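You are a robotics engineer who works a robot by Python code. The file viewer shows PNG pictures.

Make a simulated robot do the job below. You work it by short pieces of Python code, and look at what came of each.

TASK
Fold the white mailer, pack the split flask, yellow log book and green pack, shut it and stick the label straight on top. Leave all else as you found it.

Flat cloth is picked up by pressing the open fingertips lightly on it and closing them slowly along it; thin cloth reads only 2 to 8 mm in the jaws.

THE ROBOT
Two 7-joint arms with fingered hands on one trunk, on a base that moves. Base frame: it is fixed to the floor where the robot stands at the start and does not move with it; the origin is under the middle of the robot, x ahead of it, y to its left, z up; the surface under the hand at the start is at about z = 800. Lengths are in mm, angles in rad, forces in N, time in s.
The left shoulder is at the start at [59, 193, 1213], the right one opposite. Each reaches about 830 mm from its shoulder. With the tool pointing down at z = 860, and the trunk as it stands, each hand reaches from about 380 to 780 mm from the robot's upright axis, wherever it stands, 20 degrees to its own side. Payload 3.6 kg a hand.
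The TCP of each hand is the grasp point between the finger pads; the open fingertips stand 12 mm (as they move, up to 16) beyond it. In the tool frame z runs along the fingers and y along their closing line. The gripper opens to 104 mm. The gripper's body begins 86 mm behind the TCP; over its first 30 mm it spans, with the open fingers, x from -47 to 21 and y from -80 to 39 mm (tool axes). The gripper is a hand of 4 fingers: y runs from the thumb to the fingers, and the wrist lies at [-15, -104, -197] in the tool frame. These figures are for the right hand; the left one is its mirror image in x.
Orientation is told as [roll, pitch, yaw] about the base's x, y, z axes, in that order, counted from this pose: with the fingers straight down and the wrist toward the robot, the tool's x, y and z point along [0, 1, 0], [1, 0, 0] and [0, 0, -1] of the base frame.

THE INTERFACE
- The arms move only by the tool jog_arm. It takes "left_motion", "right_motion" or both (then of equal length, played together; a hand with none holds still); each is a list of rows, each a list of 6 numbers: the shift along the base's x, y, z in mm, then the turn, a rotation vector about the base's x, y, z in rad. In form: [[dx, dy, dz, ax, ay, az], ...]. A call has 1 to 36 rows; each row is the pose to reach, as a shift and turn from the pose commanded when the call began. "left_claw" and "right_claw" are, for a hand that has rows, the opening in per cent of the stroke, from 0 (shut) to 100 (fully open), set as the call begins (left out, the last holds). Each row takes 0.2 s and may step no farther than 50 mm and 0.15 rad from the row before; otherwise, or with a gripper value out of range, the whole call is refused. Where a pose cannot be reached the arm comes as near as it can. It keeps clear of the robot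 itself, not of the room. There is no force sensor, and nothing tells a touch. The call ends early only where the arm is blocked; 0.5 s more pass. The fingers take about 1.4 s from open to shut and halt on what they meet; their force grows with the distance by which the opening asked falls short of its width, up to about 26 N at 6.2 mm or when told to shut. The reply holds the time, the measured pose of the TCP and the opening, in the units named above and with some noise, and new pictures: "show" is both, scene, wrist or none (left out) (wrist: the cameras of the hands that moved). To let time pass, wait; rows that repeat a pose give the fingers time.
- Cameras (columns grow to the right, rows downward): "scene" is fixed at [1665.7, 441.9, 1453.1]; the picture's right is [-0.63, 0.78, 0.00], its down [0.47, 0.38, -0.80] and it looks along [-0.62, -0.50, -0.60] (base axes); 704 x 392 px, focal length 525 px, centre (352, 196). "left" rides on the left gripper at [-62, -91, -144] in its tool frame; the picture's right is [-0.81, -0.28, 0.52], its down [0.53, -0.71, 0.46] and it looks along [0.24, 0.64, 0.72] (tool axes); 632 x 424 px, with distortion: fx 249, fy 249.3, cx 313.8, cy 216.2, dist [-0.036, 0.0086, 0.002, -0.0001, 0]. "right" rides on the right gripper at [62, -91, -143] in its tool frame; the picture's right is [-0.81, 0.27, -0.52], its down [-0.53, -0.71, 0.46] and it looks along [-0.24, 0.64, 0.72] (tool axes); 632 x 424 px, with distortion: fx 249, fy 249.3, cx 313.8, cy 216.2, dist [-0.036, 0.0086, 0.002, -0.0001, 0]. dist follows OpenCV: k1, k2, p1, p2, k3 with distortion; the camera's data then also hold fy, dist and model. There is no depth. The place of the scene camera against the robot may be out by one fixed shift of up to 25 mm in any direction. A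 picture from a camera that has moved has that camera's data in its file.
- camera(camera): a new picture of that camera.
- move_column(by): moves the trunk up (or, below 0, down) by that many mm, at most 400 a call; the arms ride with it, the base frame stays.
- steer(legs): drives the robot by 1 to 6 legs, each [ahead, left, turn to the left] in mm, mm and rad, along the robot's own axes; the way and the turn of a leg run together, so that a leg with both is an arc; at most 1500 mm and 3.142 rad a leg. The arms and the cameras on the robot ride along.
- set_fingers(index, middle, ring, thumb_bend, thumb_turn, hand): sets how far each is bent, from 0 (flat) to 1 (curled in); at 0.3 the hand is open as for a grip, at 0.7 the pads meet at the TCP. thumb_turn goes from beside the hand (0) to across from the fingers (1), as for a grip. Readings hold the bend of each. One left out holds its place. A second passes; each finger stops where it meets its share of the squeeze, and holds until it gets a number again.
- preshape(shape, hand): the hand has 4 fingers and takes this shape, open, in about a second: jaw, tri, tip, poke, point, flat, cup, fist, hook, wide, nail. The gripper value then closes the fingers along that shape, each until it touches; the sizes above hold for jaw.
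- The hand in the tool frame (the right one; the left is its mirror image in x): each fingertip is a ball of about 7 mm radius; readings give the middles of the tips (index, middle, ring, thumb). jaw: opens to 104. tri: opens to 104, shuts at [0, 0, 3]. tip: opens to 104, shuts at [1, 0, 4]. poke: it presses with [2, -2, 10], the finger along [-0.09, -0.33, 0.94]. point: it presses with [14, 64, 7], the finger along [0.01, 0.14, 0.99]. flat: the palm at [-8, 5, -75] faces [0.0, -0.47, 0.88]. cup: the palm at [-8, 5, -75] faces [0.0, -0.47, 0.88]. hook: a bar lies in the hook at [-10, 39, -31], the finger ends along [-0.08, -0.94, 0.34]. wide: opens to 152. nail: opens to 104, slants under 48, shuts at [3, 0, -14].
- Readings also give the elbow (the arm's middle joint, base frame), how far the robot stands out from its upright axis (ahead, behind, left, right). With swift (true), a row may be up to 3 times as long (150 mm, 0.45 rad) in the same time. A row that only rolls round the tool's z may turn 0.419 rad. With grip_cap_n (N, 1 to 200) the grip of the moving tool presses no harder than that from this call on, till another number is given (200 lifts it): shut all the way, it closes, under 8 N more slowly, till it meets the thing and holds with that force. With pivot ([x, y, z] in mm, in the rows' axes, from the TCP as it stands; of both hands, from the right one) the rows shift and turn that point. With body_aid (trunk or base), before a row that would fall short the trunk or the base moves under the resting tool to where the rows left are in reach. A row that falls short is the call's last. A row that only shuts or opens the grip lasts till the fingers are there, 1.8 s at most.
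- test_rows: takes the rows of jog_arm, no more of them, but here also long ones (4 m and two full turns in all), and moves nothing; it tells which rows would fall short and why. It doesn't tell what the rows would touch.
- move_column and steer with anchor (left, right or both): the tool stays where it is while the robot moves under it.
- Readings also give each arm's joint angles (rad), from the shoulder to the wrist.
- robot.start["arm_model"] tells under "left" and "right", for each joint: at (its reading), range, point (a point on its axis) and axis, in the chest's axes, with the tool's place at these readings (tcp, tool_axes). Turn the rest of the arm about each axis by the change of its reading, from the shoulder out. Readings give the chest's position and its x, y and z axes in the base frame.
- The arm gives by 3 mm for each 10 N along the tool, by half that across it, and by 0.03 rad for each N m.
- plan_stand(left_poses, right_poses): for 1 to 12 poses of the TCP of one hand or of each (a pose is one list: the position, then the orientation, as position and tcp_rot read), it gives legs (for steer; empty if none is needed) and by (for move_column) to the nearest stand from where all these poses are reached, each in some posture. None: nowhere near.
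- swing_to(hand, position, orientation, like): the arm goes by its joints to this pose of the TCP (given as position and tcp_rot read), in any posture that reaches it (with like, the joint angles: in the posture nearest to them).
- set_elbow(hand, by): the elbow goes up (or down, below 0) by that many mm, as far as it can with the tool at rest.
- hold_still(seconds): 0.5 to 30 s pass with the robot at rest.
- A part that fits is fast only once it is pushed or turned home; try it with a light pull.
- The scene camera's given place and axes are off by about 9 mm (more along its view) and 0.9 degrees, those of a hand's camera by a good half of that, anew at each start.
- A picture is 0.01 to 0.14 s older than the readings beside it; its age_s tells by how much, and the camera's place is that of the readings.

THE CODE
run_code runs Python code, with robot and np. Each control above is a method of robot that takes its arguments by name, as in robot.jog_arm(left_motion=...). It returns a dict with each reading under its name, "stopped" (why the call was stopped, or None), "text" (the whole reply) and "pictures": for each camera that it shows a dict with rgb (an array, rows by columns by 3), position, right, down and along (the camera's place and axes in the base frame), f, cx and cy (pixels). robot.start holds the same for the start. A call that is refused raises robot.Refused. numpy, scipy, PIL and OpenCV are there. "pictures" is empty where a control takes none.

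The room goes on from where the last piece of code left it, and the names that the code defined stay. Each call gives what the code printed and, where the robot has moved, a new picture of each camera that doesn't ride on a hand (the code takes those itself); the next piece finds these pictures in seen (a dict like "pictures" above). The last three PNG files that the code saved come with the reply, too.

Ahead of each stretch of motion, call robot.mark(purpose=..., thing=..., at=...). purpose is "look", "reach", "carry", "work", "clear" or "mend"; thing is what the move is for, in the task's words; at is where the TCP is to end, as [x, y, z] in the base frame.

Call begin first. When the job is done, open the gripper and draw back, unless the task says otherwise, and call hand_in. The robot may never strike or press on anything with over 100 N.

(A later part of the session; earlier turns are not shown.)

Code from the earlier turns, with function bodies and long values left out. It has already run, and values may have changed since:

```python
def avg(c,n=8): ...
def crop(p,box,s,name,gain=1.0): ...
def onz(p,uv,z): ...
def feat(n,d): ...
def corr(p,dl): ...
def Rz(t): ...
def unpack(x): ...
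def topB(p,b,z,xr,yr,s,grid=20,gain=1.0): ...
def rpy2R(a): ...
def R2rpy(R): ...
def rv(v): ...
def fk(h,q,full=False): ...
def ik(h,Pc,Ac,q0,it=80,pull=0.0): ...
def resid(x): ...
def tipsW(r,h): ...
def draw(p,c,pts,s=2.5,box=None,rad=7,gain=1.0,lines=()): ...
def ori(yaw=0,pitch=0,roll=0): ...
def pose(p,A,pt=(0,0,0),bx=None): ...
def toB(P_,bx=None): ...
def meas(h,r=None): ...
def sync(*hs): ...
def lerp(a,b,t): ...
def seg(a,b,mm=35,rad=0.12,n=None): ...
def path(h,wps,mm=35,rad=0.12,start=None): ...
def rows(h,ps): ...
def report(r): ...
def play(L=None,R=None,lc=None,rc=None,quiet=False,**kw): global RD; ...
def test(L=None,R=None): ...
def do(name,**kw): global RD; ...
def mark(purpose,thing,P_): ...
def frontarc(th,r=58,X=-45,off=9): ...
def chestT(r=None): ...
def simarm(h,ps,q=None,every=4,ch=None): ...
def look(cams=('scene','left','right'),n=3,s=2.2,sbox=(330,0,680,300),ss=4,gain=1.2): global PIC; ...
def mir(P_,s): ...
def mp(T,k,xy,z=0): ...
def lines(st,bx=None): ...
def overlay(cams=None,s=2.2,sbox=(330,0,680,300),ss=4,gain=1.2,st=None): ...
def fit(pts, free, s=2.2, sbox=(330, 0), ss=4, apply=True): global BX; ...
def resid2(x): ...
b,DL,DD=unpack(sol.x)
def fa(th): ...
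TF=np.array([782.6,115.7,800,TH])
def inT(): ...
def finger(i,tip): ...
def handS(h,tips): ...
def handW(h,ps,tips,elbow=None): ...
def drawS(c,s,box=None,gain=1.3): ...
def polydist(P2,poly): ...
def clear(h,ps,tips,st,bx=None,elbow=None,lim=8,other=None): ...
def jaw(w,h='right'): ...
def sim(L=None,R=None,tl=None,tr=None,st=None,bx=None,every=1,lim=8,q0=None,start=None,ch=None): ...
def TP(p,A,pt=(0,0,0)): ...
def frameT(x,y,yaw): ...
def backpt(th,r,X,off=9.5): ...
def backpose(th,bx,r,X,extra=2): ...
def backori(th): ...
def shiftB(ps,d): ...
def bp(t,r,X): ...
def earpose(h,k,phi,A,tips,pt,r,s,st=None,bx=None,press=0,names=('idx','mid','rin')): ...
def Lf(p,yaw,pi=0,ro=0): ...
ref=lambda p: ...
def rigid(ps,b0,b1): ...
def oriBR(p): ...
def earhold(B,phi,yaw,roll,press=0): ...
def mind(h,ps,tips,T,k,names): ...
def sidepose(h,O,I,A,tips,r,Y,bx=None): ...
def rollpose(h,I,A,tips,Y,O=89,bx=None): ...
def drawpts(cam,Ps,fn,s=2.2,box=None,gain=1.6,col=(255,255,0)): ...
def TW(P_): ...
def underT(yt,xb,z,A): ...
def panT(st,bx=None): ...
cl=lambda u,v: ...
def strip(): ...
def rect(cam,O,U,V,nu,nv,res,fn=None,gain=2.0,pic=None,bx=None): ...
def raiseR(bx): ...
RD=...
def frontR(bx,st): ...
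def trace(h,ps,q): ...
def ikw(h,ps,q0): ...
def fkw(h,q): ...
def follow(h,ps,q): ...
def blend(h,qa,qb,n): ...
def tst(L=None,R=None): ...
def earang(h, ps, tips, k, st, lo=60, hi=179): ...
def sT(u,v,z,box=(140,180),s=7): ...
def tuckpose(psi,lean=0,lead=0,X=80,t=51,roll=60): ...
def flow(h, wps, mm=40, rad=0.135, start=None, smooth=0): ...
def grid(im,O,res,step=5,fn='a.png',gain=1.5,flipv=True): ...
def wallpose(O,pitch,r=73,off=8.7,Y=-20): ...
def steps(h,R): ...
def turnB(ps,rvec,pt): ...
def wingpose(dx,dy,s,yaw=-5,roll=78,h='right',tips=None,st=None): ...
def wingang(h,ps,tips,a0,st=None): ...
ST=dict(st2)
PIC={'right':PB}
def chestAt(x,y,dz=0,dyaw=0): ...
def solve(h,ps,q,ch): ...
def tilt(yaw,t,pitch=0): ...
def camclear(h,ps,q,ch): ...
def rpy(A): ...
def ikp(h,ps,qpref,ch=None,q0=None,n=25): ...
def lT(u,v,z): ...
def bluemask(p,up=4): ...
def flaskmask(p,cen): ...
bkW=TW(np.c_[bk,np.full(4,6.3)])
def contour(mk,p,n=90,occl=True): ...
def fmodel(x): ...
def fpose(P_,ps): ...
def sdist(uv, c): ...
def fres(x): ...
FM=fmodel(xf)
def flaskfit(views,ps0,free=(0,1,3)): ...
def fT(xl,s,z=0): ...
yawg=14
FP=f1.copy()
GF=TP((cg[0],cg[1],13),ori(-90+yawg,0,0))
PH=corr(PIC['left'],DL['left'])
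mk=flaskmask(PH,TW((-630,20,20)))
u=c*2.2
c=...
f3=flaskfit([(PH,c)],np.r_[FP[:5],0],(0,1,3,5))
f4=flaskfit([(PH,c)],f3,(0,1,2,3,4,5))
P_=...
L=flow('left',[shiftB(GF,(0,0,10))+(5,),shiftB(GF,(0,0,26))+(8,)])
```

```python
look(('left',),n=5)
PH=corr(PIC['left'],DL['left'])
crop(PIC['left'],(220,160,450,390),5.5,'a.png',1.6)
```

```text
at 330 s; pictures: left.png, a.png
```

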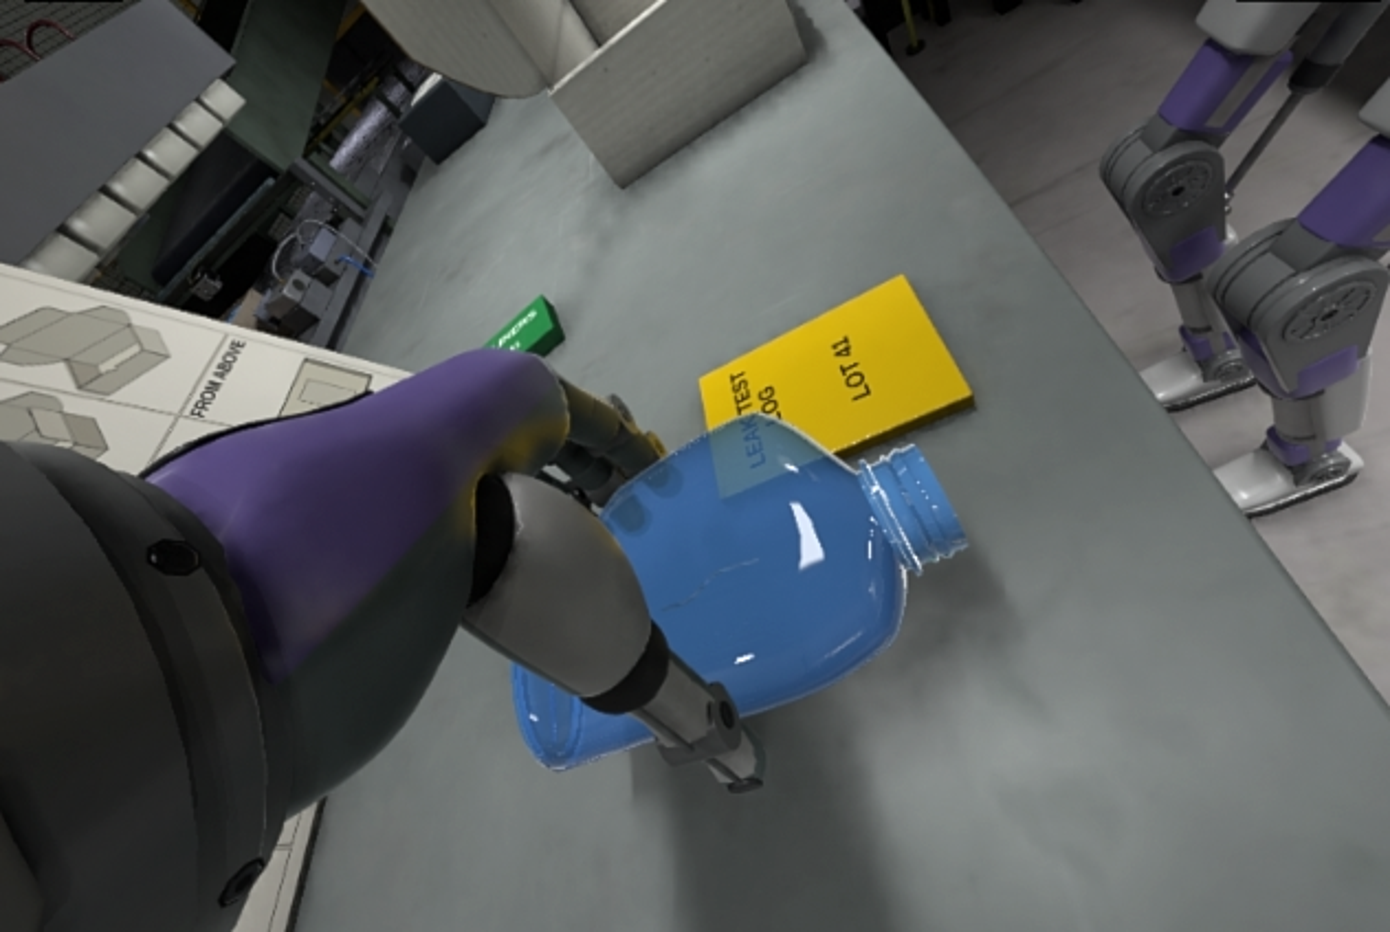

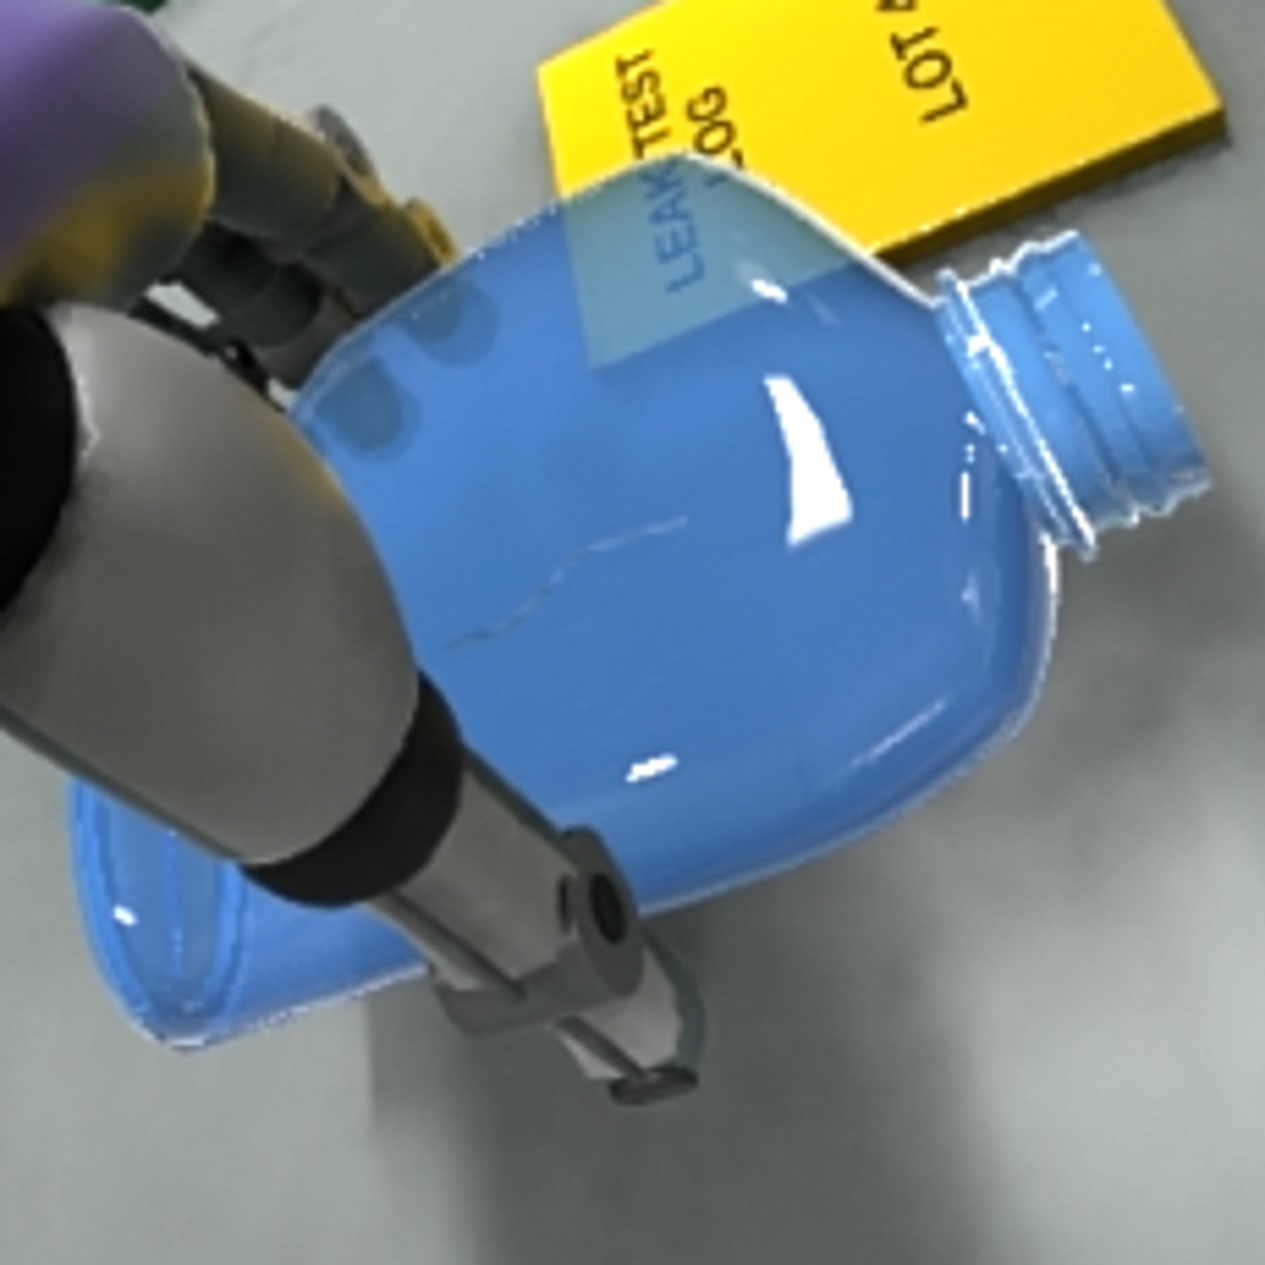

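```python
c=np.array([(293,405),(335,348),(400,297),(450,262),(520,220),(600,180),(675,150),(730,160),(790,195),(860,248),(915,290),(1075,232),(1145,350),(1210,478),(1057,580),(1050,650),(1015,730),(940,790),(850,842),(760,882),(645,913),(420,975),(300,1018),(200,1048),(140,1025),(90,930),(70,820)])/5.5+[220,160]
f4=flaskfit([(PH,c)],f4+[0,0,27,0,0,0],(0,1,2,3,4,5))
P_=fpose(FM,f4); m=meas('left'); Tl=(TW(P_)-m[0])@m[1]
for i in (0,12,16,20,24,42): print(i,'L',Tl[i,14].round(0),'R',Tl[i,0].round(0))
FTool=Tl.reshape(-1,3); print(FTool.min(0).round(1),FTool.max(0).round(1))
yp=-90+(yawg-f4[3]); print(yp)
def finbox(ps): f=toB(FTool@ps[1].T+ps[0]); return f.min(0).round(0),f.max(0).round(0)
PF=pose((-47,3,15.5),ori(yp,0,0)); print(finbox(PF))
wps=[TP((-590,35,95),tilt(-78,2))+(24,),pose((-330,5,128),tilt(-80,5))+(38,),pose((-170,-10,130),tilt(yp,6))+(38,),pose((-66,-4,126),tilt(yp,6))+(32,),pose((-47,2,108),tilt(yp,5))+(20,)]
L1=flow('left',wps); L2_=flow('left',[pose((-47,3,60),tilt(yp,2))+(24,),pose((-47,3,28),ori(yp,0,0))+(18,),PF+(7,)],start=L1[-1])
print(len(L1),len(L2_),steps('left',L1+L2_),tst(L1+L2_))
sim(L=L1+L2_,every=1,lim=12)
for i,ps in enumerate(L1+L2_): print(i,*finbox(ps))
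```

```text
[-644.2  104.3   45.5    8.    -0.8   -0. ] 0.84
0 L [ 63. -31.  -6.] R [58. 21. -6.]
12 L [ 17. -43.  -7.] R [ 8. 46. -7.]
16 L [  1. -46.  -7.] R [-9. 47. -7.]
20 L [-15. -49.  -7.] R [-25.  46.  -8.]
24 L [-32. -51.  -8.] R [-41.  44.  -8.]
42 L [-80. -35.  -8.] R [-83.  -5.  -8.]
[-83.2 -51.3 -26.3] [62.7 47.5 10.6]
-84.03320242423065
(array([-95., -81.,   5.]), array([ 2., 62., 42.]))
16 6 [36.51  0.02] every row is in reach
0  L q4=1.2 q6=-1.2 {}
1  L q4=1.3 q6=-1.2 {}
2  L q4=1.4 q6=-1.2 {}
3  L q4=1.6 q6=-1.1 {}
4  L q4=1.7 q6=-1.1 {}
5  L q4=1.8 q6=-1.0 {}
6  L q4=1.9 q6=-1.0 {}
7  L q4=1.9 q6=-1.0 {}
8  L q4=2.0 q6=-1.0 {}
9  L q4=2.0 q6=-1.0 {}
10  L q4=2.0 q6=-1.0 {}
11  L q4=1.9 q6=-1.0 {}
12  L q4=1.9 q6=-1.0 {}
13  L q4=1.9 q6=-1.0 {}
14  L q4=1.8 q6=-1.0 {}
15  L q4=1.7 q6=-1.0 {}
16  L q4=1.7 q6=-1.0 {}
17  L q4=1.6 q6=-0.9 {}
18  L q4=1.6 q6=-0.9 {}
19  L q4=1.5 q6=-0.9 {base: th6:12i}
20  L q4=1.5 q6=-0.9 {base: th6:4i, table: th6:7}
21  L q4=1.5 q6=-0.9 {base: th6:-2i, table: th6:1}
0 [-537.  -47.   47.] [-437.   99.   84.]
1 [-524.  -51.   66.] [-426.   95.  102.]
2 [-510.  -56.   83.] [-412.   90.  121.]
3 [-475.  -63.   91.] [-377.   83.  130.]
4 [-440.  -69.   99.] [-342.   76.  140.]
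5 [-405.  -76.  106.] [-307.   70.  149.]
6 [-370.  -82.  113.] [-272.   64.  156.]
7 [-333.  -85.  113.] [-236.   60.  157.]
8 [-297.  -88.  113.] [-201.   57.  158.]
9 [-261.  -91.  113.] [-165.   53.  158.]
10 [-225.  -94.  114.] [-129.   50.  159.]
11 [-194.  -94.  113.] [-97.  51. 158.]
12 [-163.  -92.  112.] [-67.  53. 157.]
13 [-132.  -90.  110.] [-36.  54. 156.]
14 [-108.  -87.  105.] [-12.  57. 150.]
15 [-95. -83.  93.] [  2.  61. 136.]
16 [-95. -82.  72.] [  2.  62. 113.]
17 [-95. -81.  51.] [ 2. 62. 89.]
18 [-95. -81.  34.] [ 2. 62. 71.]
19 [-95. -81.  19.] [ 2. 62. 55.]
20 [-95. -81.  11.] [ 2. 62. 48.]
21 [-95. -81.   5.] [ 2. 62. 42.]
at 330 s; pictures: scene
```

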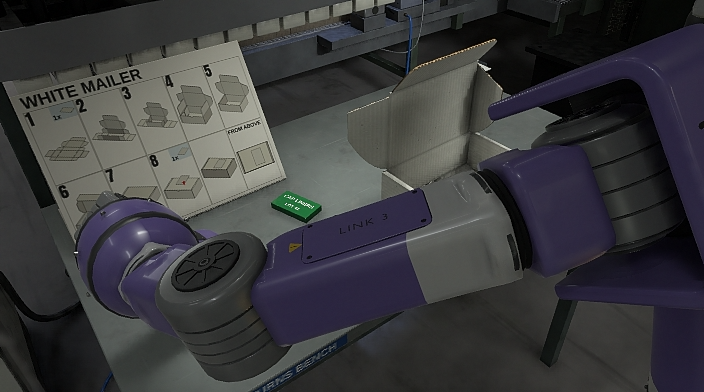

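```python
PF=pose((-48,12.5,15.5),ori(yp,0,0)); print(finbox(PF))
wps=[TP((-590,38,95),tilt(-78,2))+(24,),pose((-330,10,128),tilt(-80,5))+(38,),pose((-170,2,130),tilt(yp,7))+(38,),pose((-66,8,126),tilt(yp,7))+(32,),pose((-48,12,110),tilt(yp,6))+(20,)]
L1=flow('left',wps); L2_=flow('left',[pose((-48,12.5,60),tilt(yp,2))+(24,),pose((-48,12.5,28),ori(yp,0,0))+(18,),PF+(7,)],start=L1[-1])
print(len(L1),len(L2_),steps('left',L1+L2_),tst(L1+L2_))
sim(L=(L1+L2_),every=1,lim=12)
for i,ps in enumerate(L1+L2_):
    if i>8: print(i,*finbox(ps))
bad=[clear('left',ps,RD['left_fingertips'],ST,lim=5) for ps in L1]
if not any(bad):
    mark('carry','split flask',PF)
    ok=play(L1)
    print(RD['left_fingertips'])
    look(('left','right'),n=3); overlay()
```

```text
(array([-96., -71.,   5.]), array([ 1., 72., 42.]))
16 6 [36.11  0.03] every row is in reach
0  L q4=1.2 q6=-1.2 {}
1  L q4=1.3 q6=-1.2 {}
2  L q4=1.4 q6=-1.2 {}
3  L q4=1.5 q6=-1.1 {}
4  L q4=1.7 q6=-1.1 {}
5  L q4=1.8 q6=-1.0 {}
6  L q4=1.9 q6=-1.0 {}
7  L q4=1.9 q6=-1.0 {}
8  L q4=1.9 q6=-1.0 {}
9  L q4=1.9 q6=-1.0 {}
10  L q4=1.9 q6=-1.0 {}
11  L q4=1.9 q6=-1.0 {}
12  L q4=1.9 q6=-1.0 {}
13  L q4=1.8 q6=-1.0 {}
14  L q4=1.8 q6=-1.0 {}
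15  L q4=1.7 q6=-1.0 {}
16  L q4=1.7 q6=-1.0 {}
17  L q4=1.6 q6=-0.9 {}
18  L q4=1.5 q6=-0.9 {}
19  L q4=1.5 q6=-0.9 {Il: th4:12o}
20  L q4=1.5 q6=-0.9 {base: th6:5i, Il: th4:11o, table: th6:7}
21  L q4=1.5 q6=-0.9 {base: th6:-2i, Il: th4:11o, table: th6:1}
9 [-263.  -81.  113.] [-167.   64.  159.]
10 [-228.  -83.  113.] [-132.   62.  160.]
11 [-196.  -82.  112.] [-100.   63.  159.]
12 [-166.  -80.  111.] [-69.  64. 158.]
13 [-135.  -79.  109.] [-39.  66. 157.]
14 [-110.  -76.  105.] [-13.  68. 152.]
15 [-96. -73.  94.] [  1.  71. 139.]
16 [-96. -72.  73.] [  1.  72. 115.]
17 [-96. -72.  52.] [ 1. 72. 91.]
18 [-96. -71.  35.] [ 1. 72. 72.]
19 [-96. -71.  19.] [ 1. 72. 56.]
20 [-96. -71.  11.] [ 1. 72. 48.]
21 [-96. -71.   5.] [ 1. 72. 42.]
left tcp [-46.6  11.7 111.7] err [ 1.4 -0.3  1.7] [ 4. -4. -2.] w 83.5 bend [0.39, 0.45, 0.44, 0.33, 0.99] elbow [-418. -119.  292.]
   tips [[1.4, 10.8, 107.7], [-7.7, 26.5, 109.2], [-7.7, 42.2, 115.2], [-99.1, 7.4, 107.9]] q [ 1.55  0.42 -1.34  1.71  1.24 -0.99 -0.27]
right tcp [ 305.1 -117.4  150.5] err [ 0.   0.  -0.1] [0. 0. 0.] w 47.3 bend [0.52, 0.52, 0.52, 0.52, 1.0] elbow [ 250. -493.  178.]
   tips [[288.6, -92.1, 155.7], [305.6, -85.0, 157.1], [321.4, -80.2, 160.0], [315.3, -144.8, 138.1]] q [ 0.02  0.58  0.91  2.05  1.42 -1.35 -0.67]
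t 333.8 stopped None chest [-131. -418.  421.] {"left joints allow a turn about the tool's z of": [2.618, -3.142]}
[[-6.2, 47.6, 4.1], [10.4, 40.1, 4.2], [26.6, 41.8, 0.0], [0.7, -52.8, 3.1]]
at 334 s; pictures: scene, left.png, right.png
```

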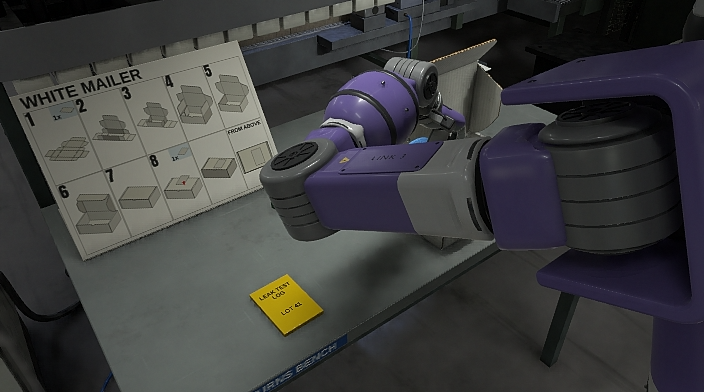

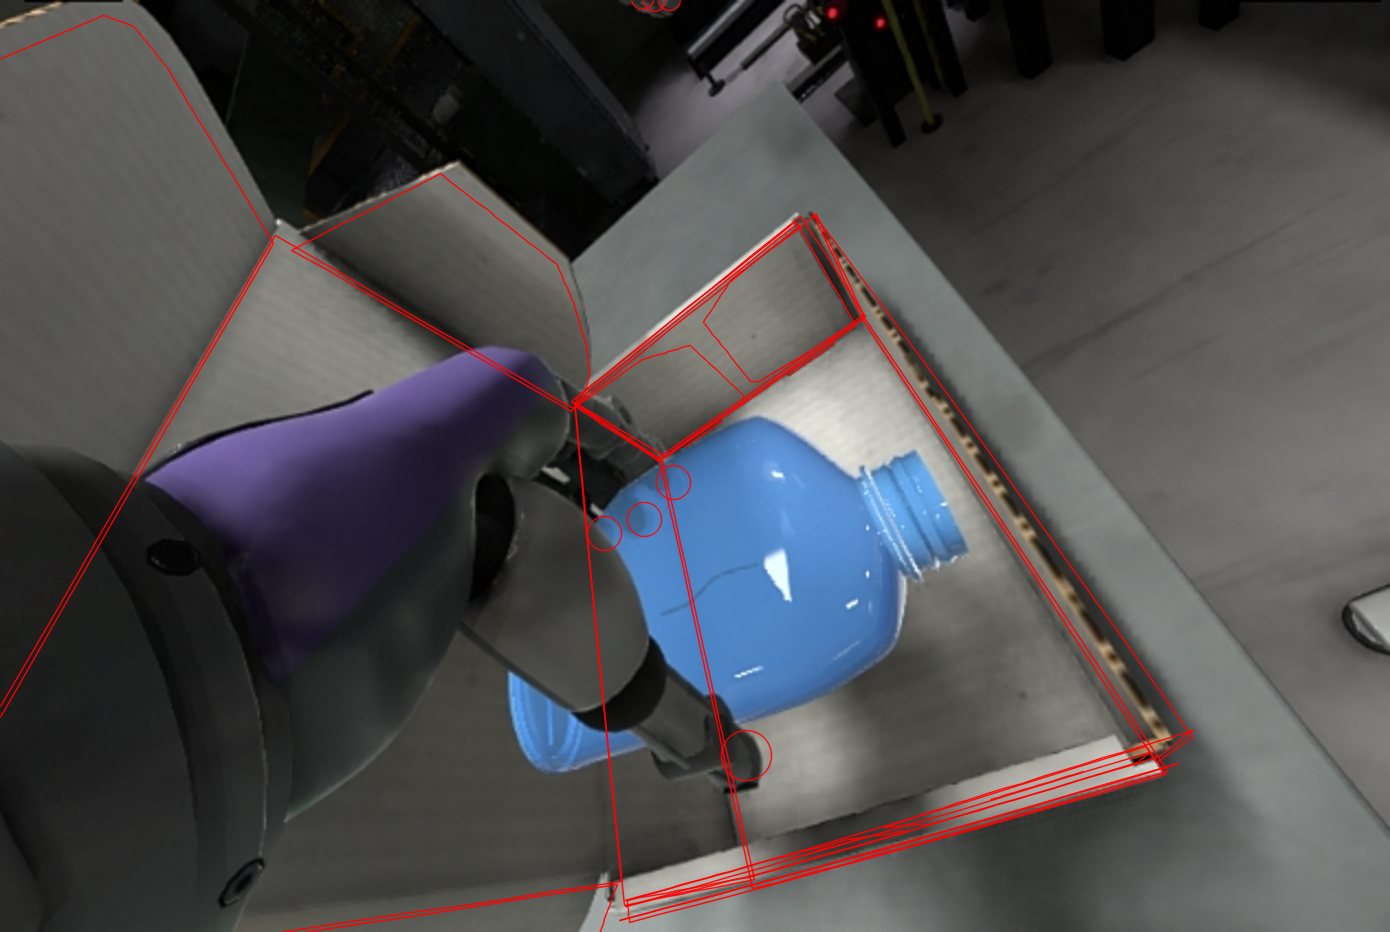

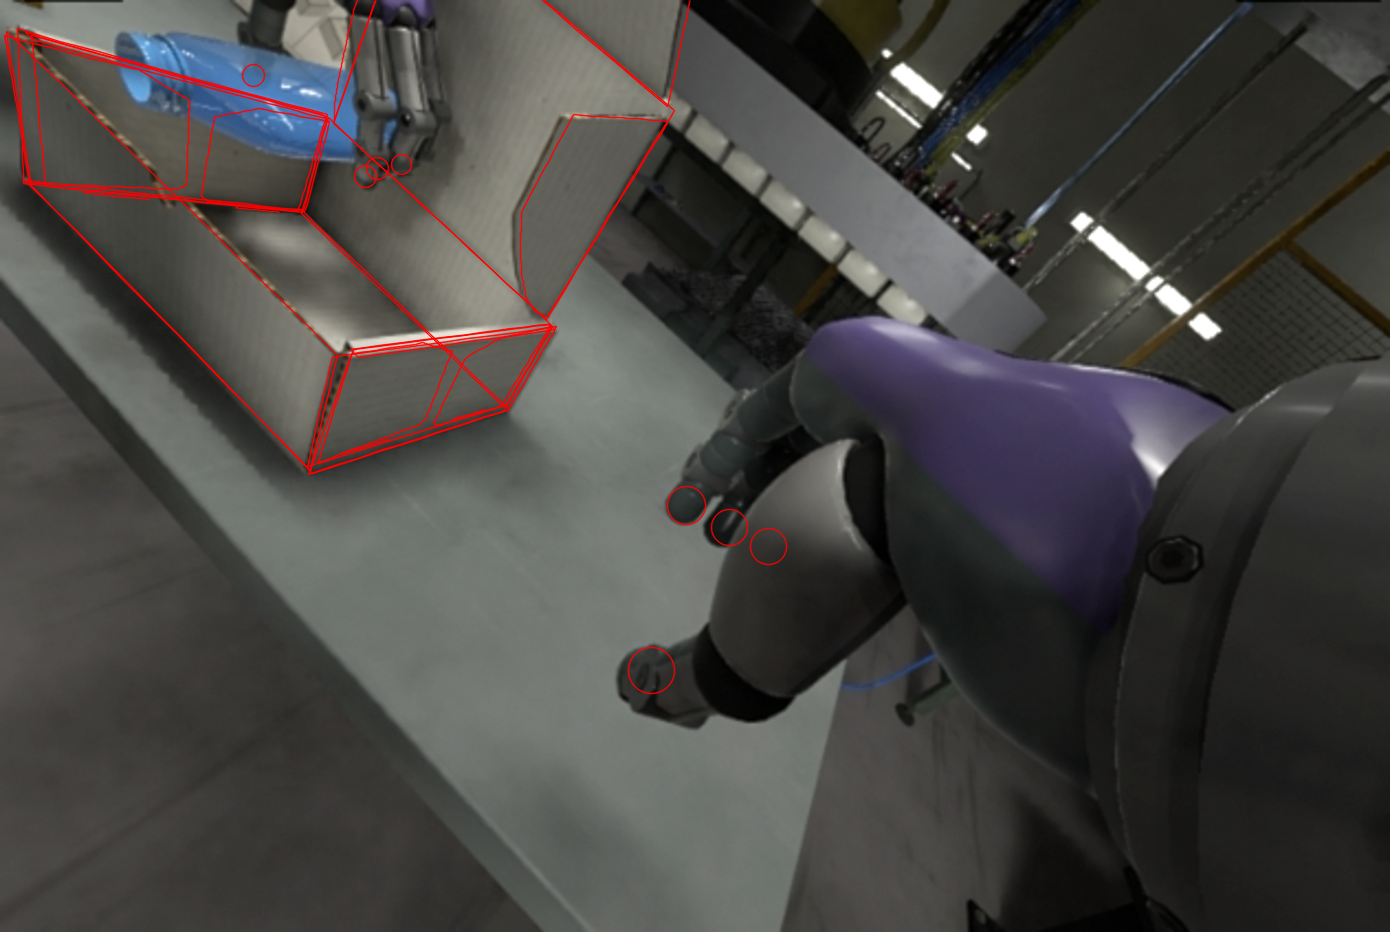

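```python
PF=pose((-47,12.5,14.5),ori(yp,0,0))
L2_=flow('left',[pose((-47,12.5,60),tilt(yp,2))+(24,),pose((-47,12.5,28),ori(yp,0,0))+(18,),PF+(7,)])
print(tst(L2_))
mark('carry','split flask',PF)
ok=play(L2_)
look(('left','right'),n=3); overlay()
```

```text
every row is in reach
left tcp [-46.7  13.9  17. ] err [0.3 1.4 2.5] [ 2. -3. -3.] w 84.9 bend [0.39, 0.45, 0.44, 0.33, 0.98] elbow [-396. -133.  252.]
   tips [[1.6, 13.1, 13.0], [-7.9, 28.3, 12.9], [-7.9, 44.6, 17.2], [-100.9, 8.0, 14.0]] q [ 1.42  0.35 -1.39  1.44  1.33 -0.88 -0.48]
right tcp [ 305.2 -117.3  150.5] err [ 0.1  0.1 -0.1] [0. 0. 0.] w 47.3 bend [0.52, 0.52, 0.52, 0.52, 1.0] elbow [ 250. -493.  178.]
   tips [[288.7, -92.0, 155.7], [305.7, -84.8, 157.1], [321.4, -80.1, 160.0], [315.3, -144.6, 138.1]] q [ 0.02  0.58  0.91  2.05  1.42 -1.35 -0.67]
t 335.4 stopped None chest [-131. -418.  421.] {"left joints allow a turn about the tool's z of": [1.222, -2.443]}
at 335 s; pictures: scene, left.png, right.png
```

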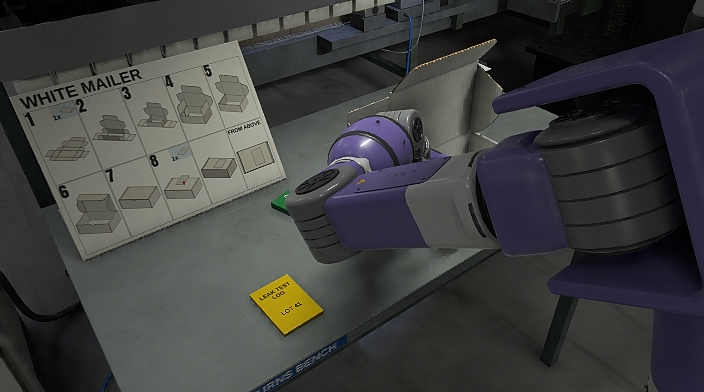

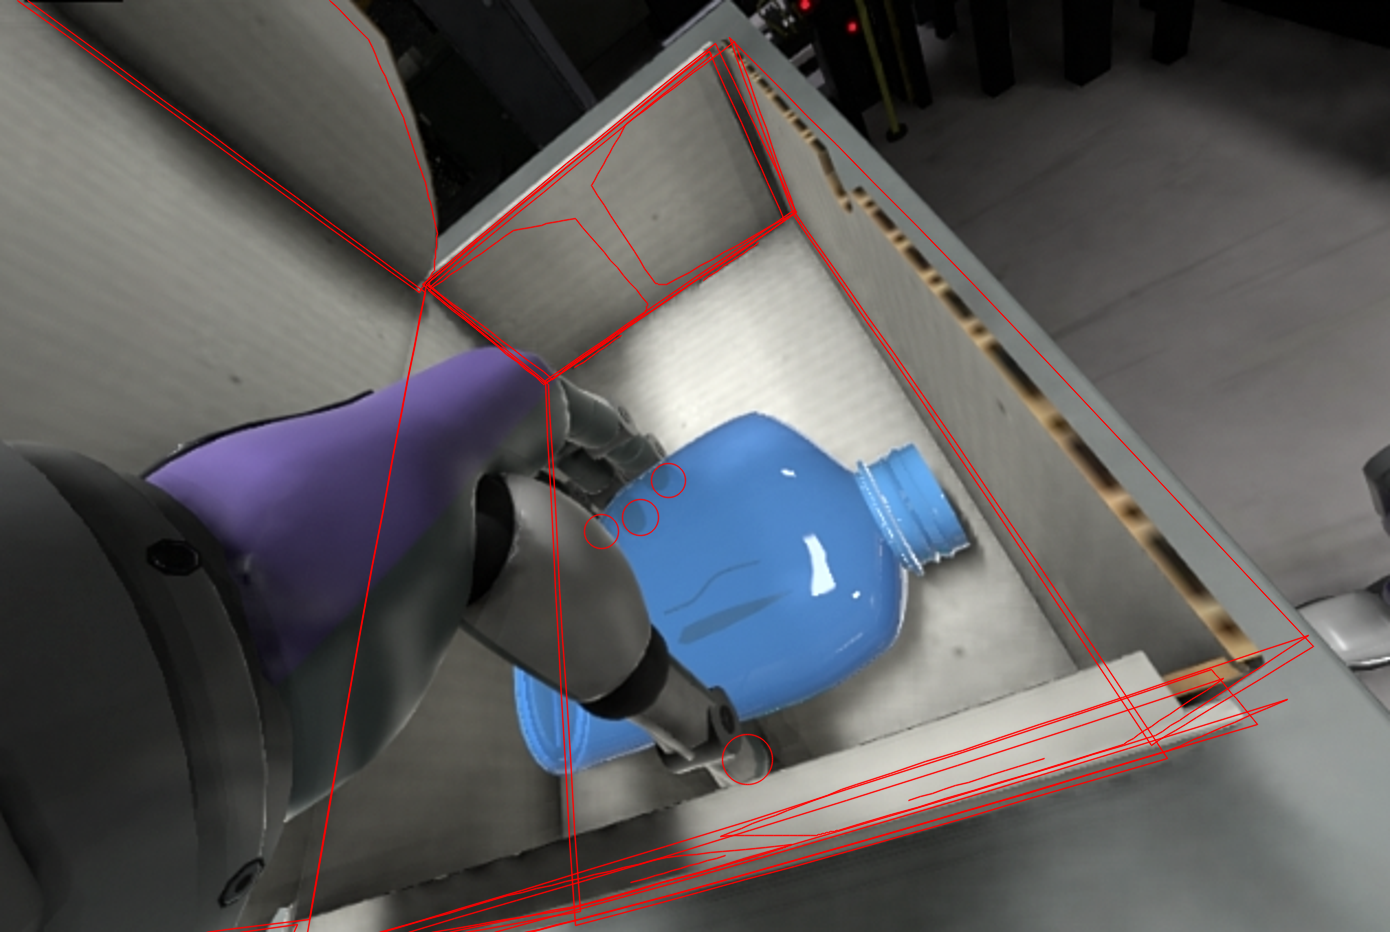

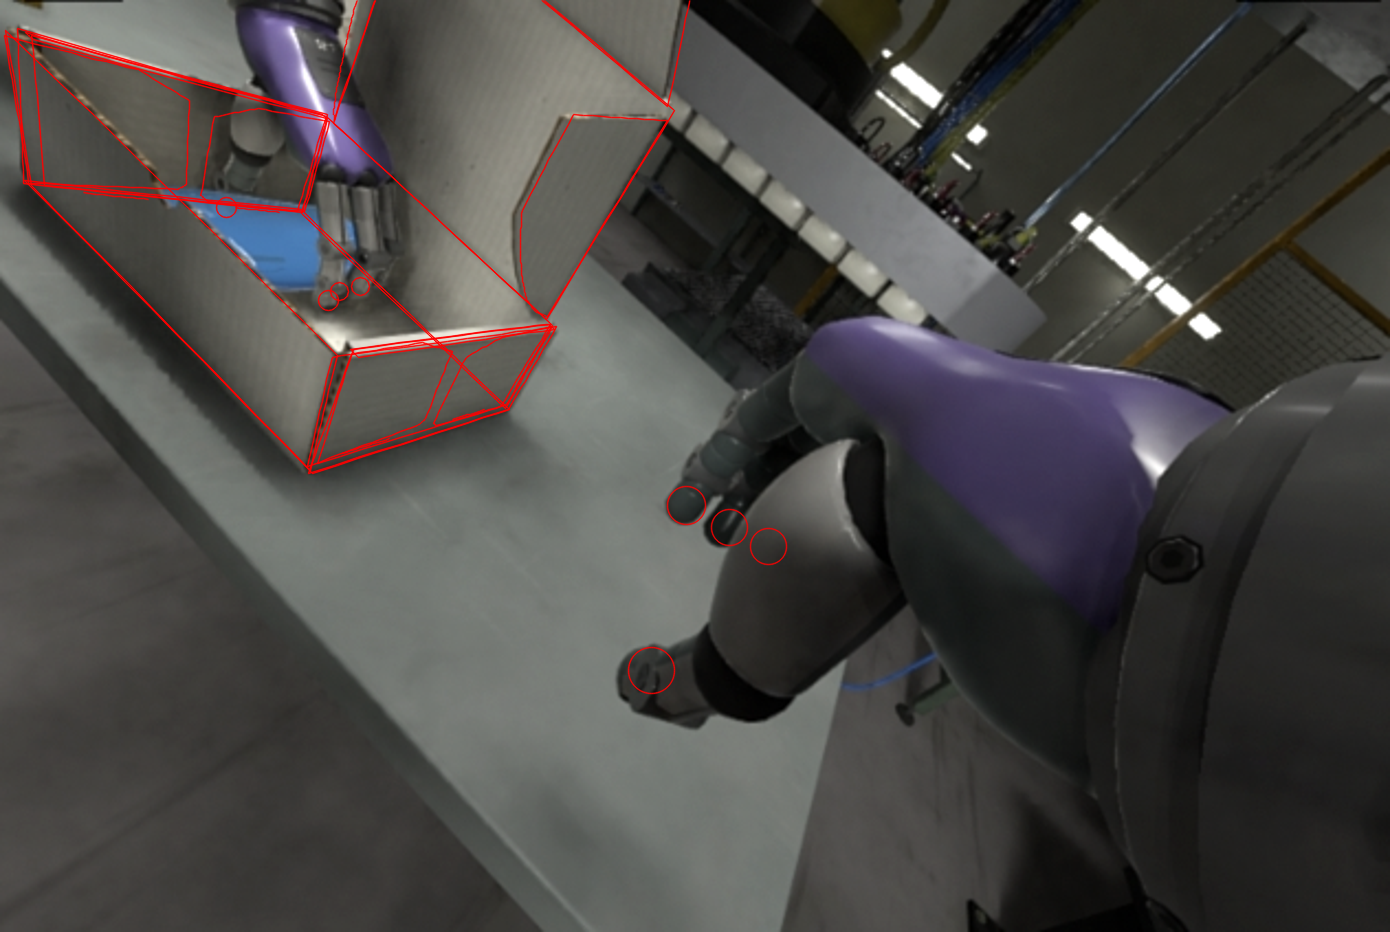

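```python
BK=np.array([-536.7,-5.6]); byaw=1.8
GB=TP((BK[0],BK[1]-2.5,11.5),ori(-90+byaw,0,0)); HB=TP((BK[0],BK[1]-2.5,70),ori(-90+byaw,0,0))
P1=shiftB(PF,(3,1,1.5))
La=[P1]
up=[pose((-44,12,60),tilt(yp,2))+(30,),pose((-48,8,112),tilt(yp,7))+(35,)]
go=[pose((-150,-5,128),tilt(-87,7))+(46,),pose((-290,-14,122),tilt(-89,3))+(46,),HB+(40,)]
Lb=flow('left',up,start=P1); Lc=flow('left',go,start=Lb[-1])
print(len(Lb),len(Lc),tst(La+Lb+Lc))
tw_=jaw(104,'left')
sim(L=La+Lb+Lc,tl=tw_,lim=10)
bad=[clear('left',ps,tw_,ST,lim=2) for ps in Lb+Lc]
if not any(bad):
    mark('clear','split flask',Lb[-1])
    ok=play(La*3,lc=70)
    if ok: ok=play(Lb,quiet=True)
    if ok:
        FLP=avg('left',2)
        mark('reach','yellow log book',GB)
        ok=play(Lc)
        look(('left','right'),n=3); crop(FLP,(0,0,632,424),2.2,'a.png',1.1)
```

```text
3 9 every row is in reach
0  L q4=1.4 q6=-0.9 {base: th6:-0i, EBl: th6:10i, Il: th6:8o, table: th6:2}
1  L q4=1.5 q6=-0.9 {EBl: th6:10i, Il: th6:9o}
2  L q4=1.6 q6=-0.9 {EBl: th6:9i, Il: th6:8o}
3  L q4=1.7 q6=-1.0 {}
4  L q4=1.8 q6=-1.0 {}
5  L q4=1.9 q6=-1.0 {}
6  L q4=1.9 q6=-1.0 {}
7  L q4=1.9 q6=-1.0 {}
8  L q4=1.9 q6=-1.0 {}
9  L q4=1.9 q6=-1.1 {}
10  L q4=1.8 q6=-1.1 {}
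11  L q4=1.7 q6=-1.1 {}
12  L q4=1.6 q6=-1.1 {}
left tcp [-43.6  13.2  16.8] err [ 0.4 -0.3  0.8] [ 4. -3. -3.] w 101.1 bend [0.31, 0.32, 0.33, 0.04, 0.98] elbow [-397. -132.  252.]
   tips [[14.7, 13.0, 14.1], [11.5, 29.9, 12.7], [8.4, 45.7, 16.3], [-107.9, 6.7, 18.0]] q [ 1.42  0.34 -1.39  1.44  1.33 -0.88 -0.48]
right tcp [ 305.2 -117.4  150.5] err [ 0.1  0.  -0.1] [0. 0. 0.] w 47.3 bend [0.52, 0.52, 0.52, 0.52, 1.0] elbow [ 250. -493.  178.]
   tips [[288.7, -92.1, 155.7], [305.7, -84.9, 157.1], [321.5, -80.2, 160.0], [315.4, -144.7, 138.1]] q [ 0.02  0.58  0.91  2.05  1.42 -1.35 -0.67]
t 336.5 stopped None chest [-131. -418.  421.] {"left joints allow a turn about the tool's z of": [1.222, -2.443]}
left tcp [-412.3  -14.8   70.2] err [ 2.2 -0.1  0.2] [ 3. -5. -0.] w 106.5 bend [0.3, 0.3, 0.29, 0.34, 0.97] elbow [-602. -267.  336.]
   tips [[-353.1, -20.8, 69.1], [-352.8, -3.8, 66.7], [-351.6, 12.3, 70.5], [-474.0, -14.0, 69.1]] q [ 1.35  1.2  -1.2   1.58  2.   -1.15 -1.39]
right tcp [ 305.  -117.5  150.4] err [-0.1 -0.1 -0.2] [0. 0. 0.] w 47.3 bend [0.52, 0.52, 0.52, 0.52, 1.0] elbow [ 250. -493.  178.]
   tips [[288.6, -92.2, 155.6], [305.5, -85.1, 157.0], [321.3, -80.3, 159.9], [315.2, -144.9, 138.0]] q [ 0.02  0.58  0.91  2.05  1.42 -1.35 -0.67]
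t 339.9 stopped None chest [-131. -418.  421.] {"left joints allow a turn about the tool's z of": [2.269, -0.873]}
at 340 s; pictures: scene, left.png, right.png, a.png
```

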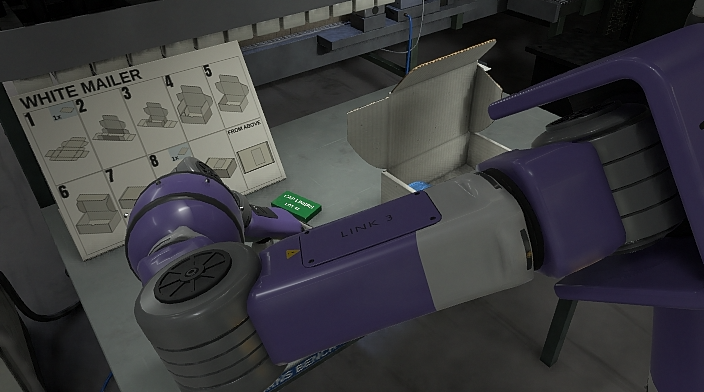

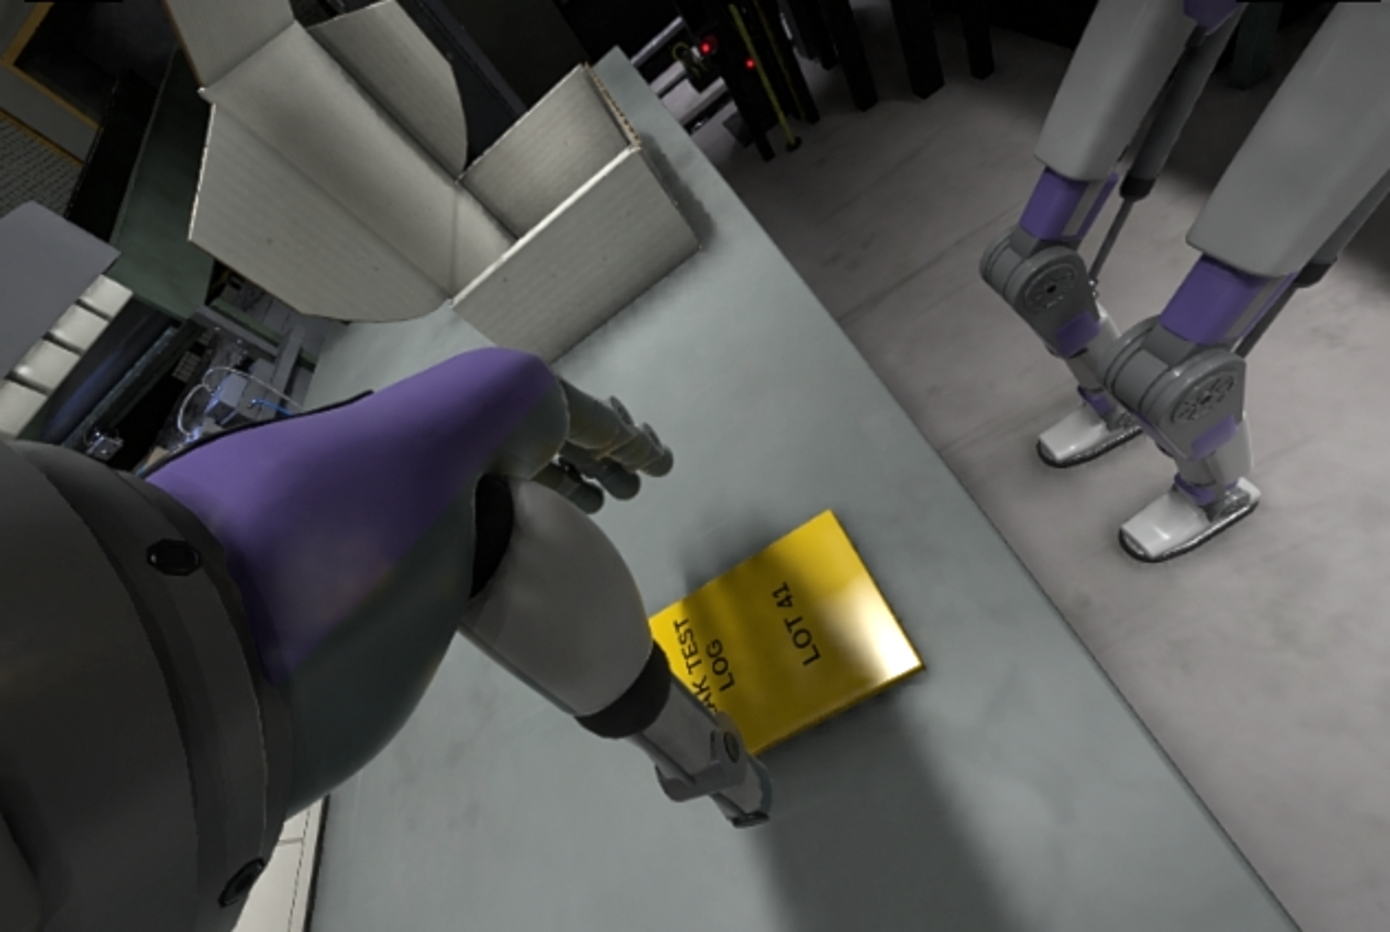

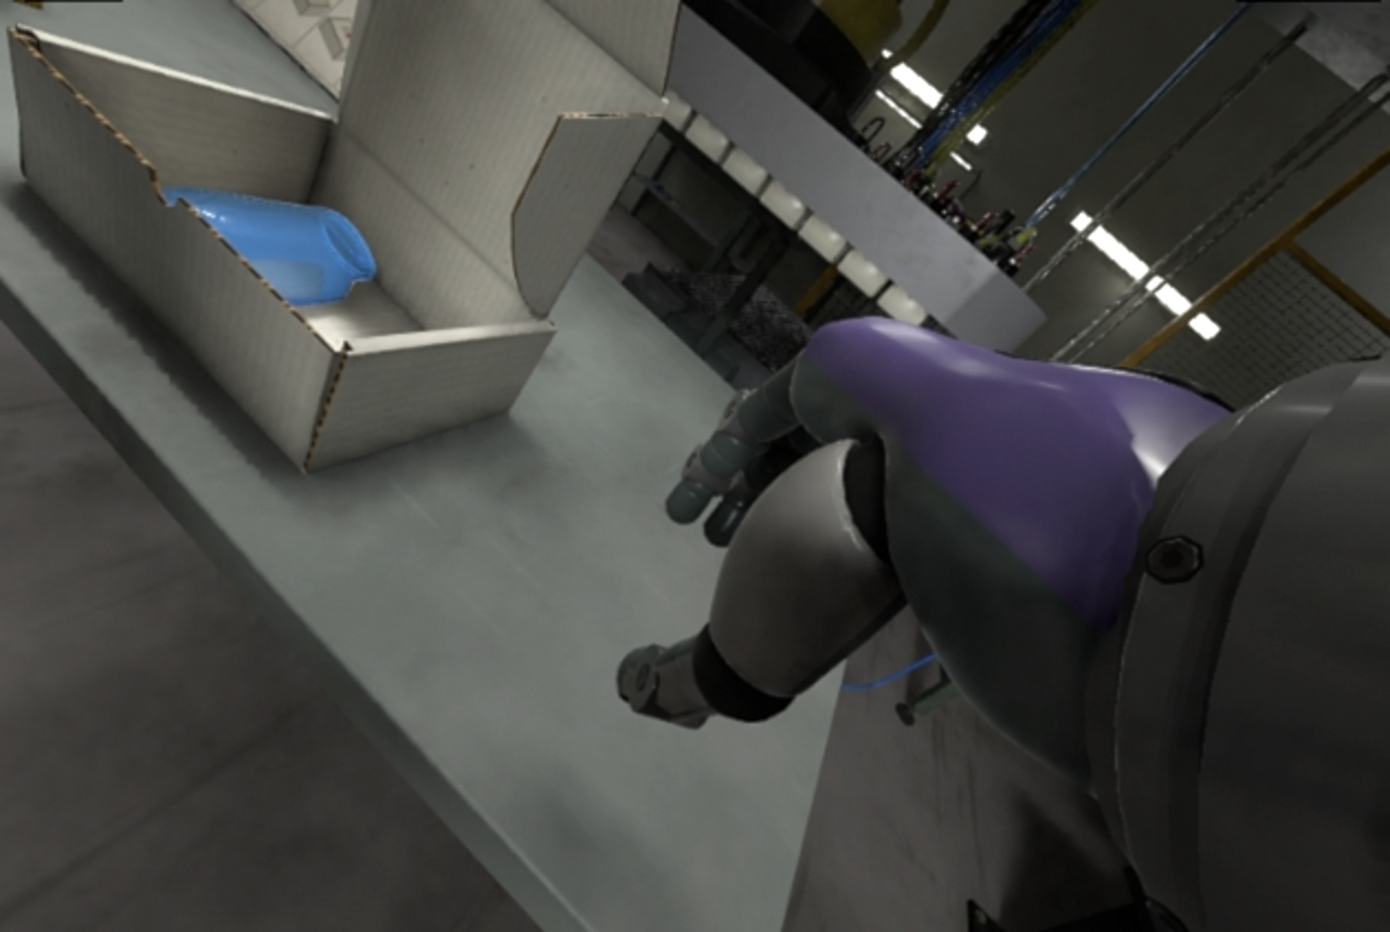

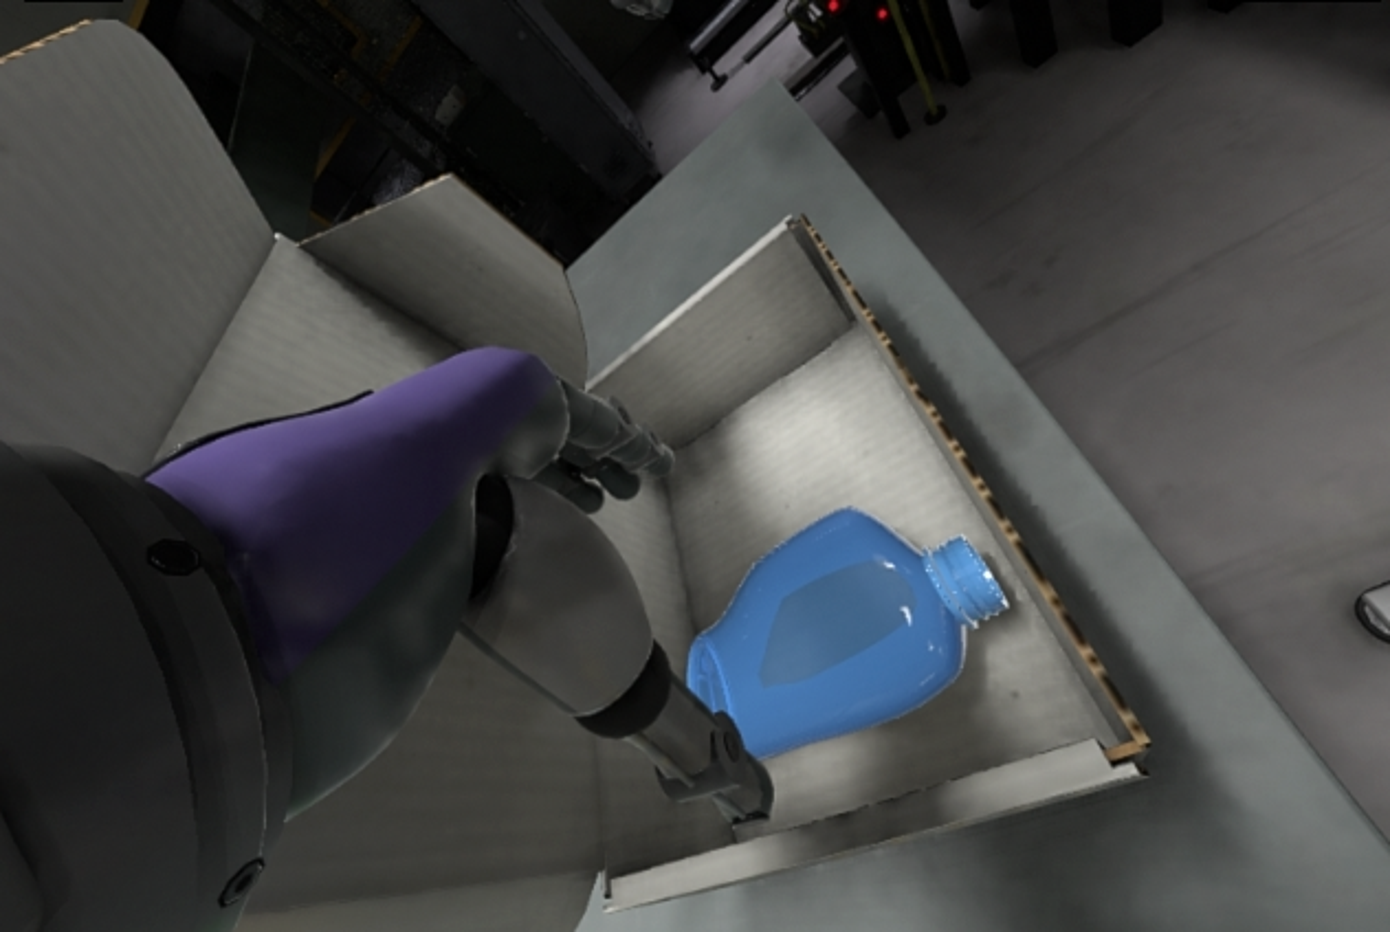

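```python
PF_=corr(FLP,DL['left'])
mk=flaskmask(PF_,pose((-47,0,20),np.eye(3))[0]); c=contour(mk,PF_,120); u=c*2.2
c=c[~((u[:,0]<765)&(u[:,1]>680))]
b0=toB(pose((-55,72,20.7),np.eye(3))[0],TF)
f5=flaskfit([(PF_,c)],np.r_[b0,1.8,0,6.9])
f=toB(TW(fpose(FM,f5))); print(f.reshape(-1,3).min(0).round(0),f.reshape(-1,3).max(0).round(0),f[::3,0].round(0).tolist())
for nm,uv,z in (('floor BR',(668,449),2.4),('floor FR',(858,322),2.4),('top FR in',(790,222),86),('top FL in',(1097,738),86),('top BL in',(610,880),86),('top FL out',(1110,783),86)):
    print(nm,toB(onz(PF_,np.array(uv)/2.2,800+z)).round(1))
PH=corr(PIC['left'],DL['left'])
print([toB(onz(PH,np.array(uv)/2.2,806.3),TF).round(1).tolist() for uv in ((828,510),(923,664),(650,618),(750,752))])
```

```text
[-180.5   92.5   20.7    2.9    0.     6.9] 1.07
[-90. -68.   2.] [ 6. 76. 39.] [[-29.0, 76.0, 17.0], [-20.0, 66.0, 16.0], [-18.0, 54.0, 16.0], [-8.0, 42.0, 15.0], [2.0, 30.0, 14.0], [5.0, 17.0, 14.0], [6.0, 5.0, 13.0], [6.0, -8.0, 13.0], [6.0, -20.0, 14.0], [2.0, -29.0, 14.0], [-7.0, -36.0, 15.0], [-21.0, -42.0, 17.0], [-38.0, -47.0, 19.0], [-38.0, -57.0, 19.0], [-37.0, -67.0, 19.0]]
floor BR [126.6  74.4   2.4]
floor FR [120.2 -77.9   2.4]
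top FR in [121.7 -79.   86. ]
top FL in [-120.9  -74.3   86. ]
top BL in [-118.5   85.5   86. ]
top FL out [-129.7  -71.8   86. ]
[[-496.9, -55.1, 6.3], [-570.4, -58.7, 6.3], [-500.0, 43.9, 6.3], [-572.9, 14.7, 6.3]]
at 340 s; pictures: none, as the robot has not moved
```

```python
mark('reach','yellow log book',GB)
do('preshape',shape='tri',hand='left'); print(RD['left_fingertips'])
```

```text
left tcp [-413.1  -14.4   70.9] err [1.4 0.3 0.9] [ 2. -1. -1.] w 94.3 bend [0.32, 0.3, 0.92, 0.35, 0.98] elbow [-602. -267.  336.]
   tips [[-354.9, -22.3, 68.7], [-354.0, -4.8, 67.4], [-420.2, 10.6, 121.1], [-472.9, -14.4, 69.6]] q [ 1.35  1.2  -1.2   1.59  1.99 -1.15 -1.38]
right tcp [ 305.2 -117.3  150.5] err [ 0.1  0.1 -0.1] [0. 0. 0.] w 47.3 bend [0.52, 0.52, 0.52, 0.52, 1.0] elbow [ 250. -493.  178.]
   tips [[288.7, -92.0, 155.7], [305.7, -84.8, 157.1], [321.4, -80.1, 160.0], [315.3, -144.6, 138.1]] q [ 0.02  0.58  0.91  2.05  1.42 -1.35 -0.67]
t 340.8 stopped None chest [-131. -418.  421.] {}
[[-7.9, 58.3, 2.2], [9.6, 59.1, 3.6], [25.1, -7.0, -50.2], [0.0, -59.8, 1.2]]
at 341 s; pictures: scene
```

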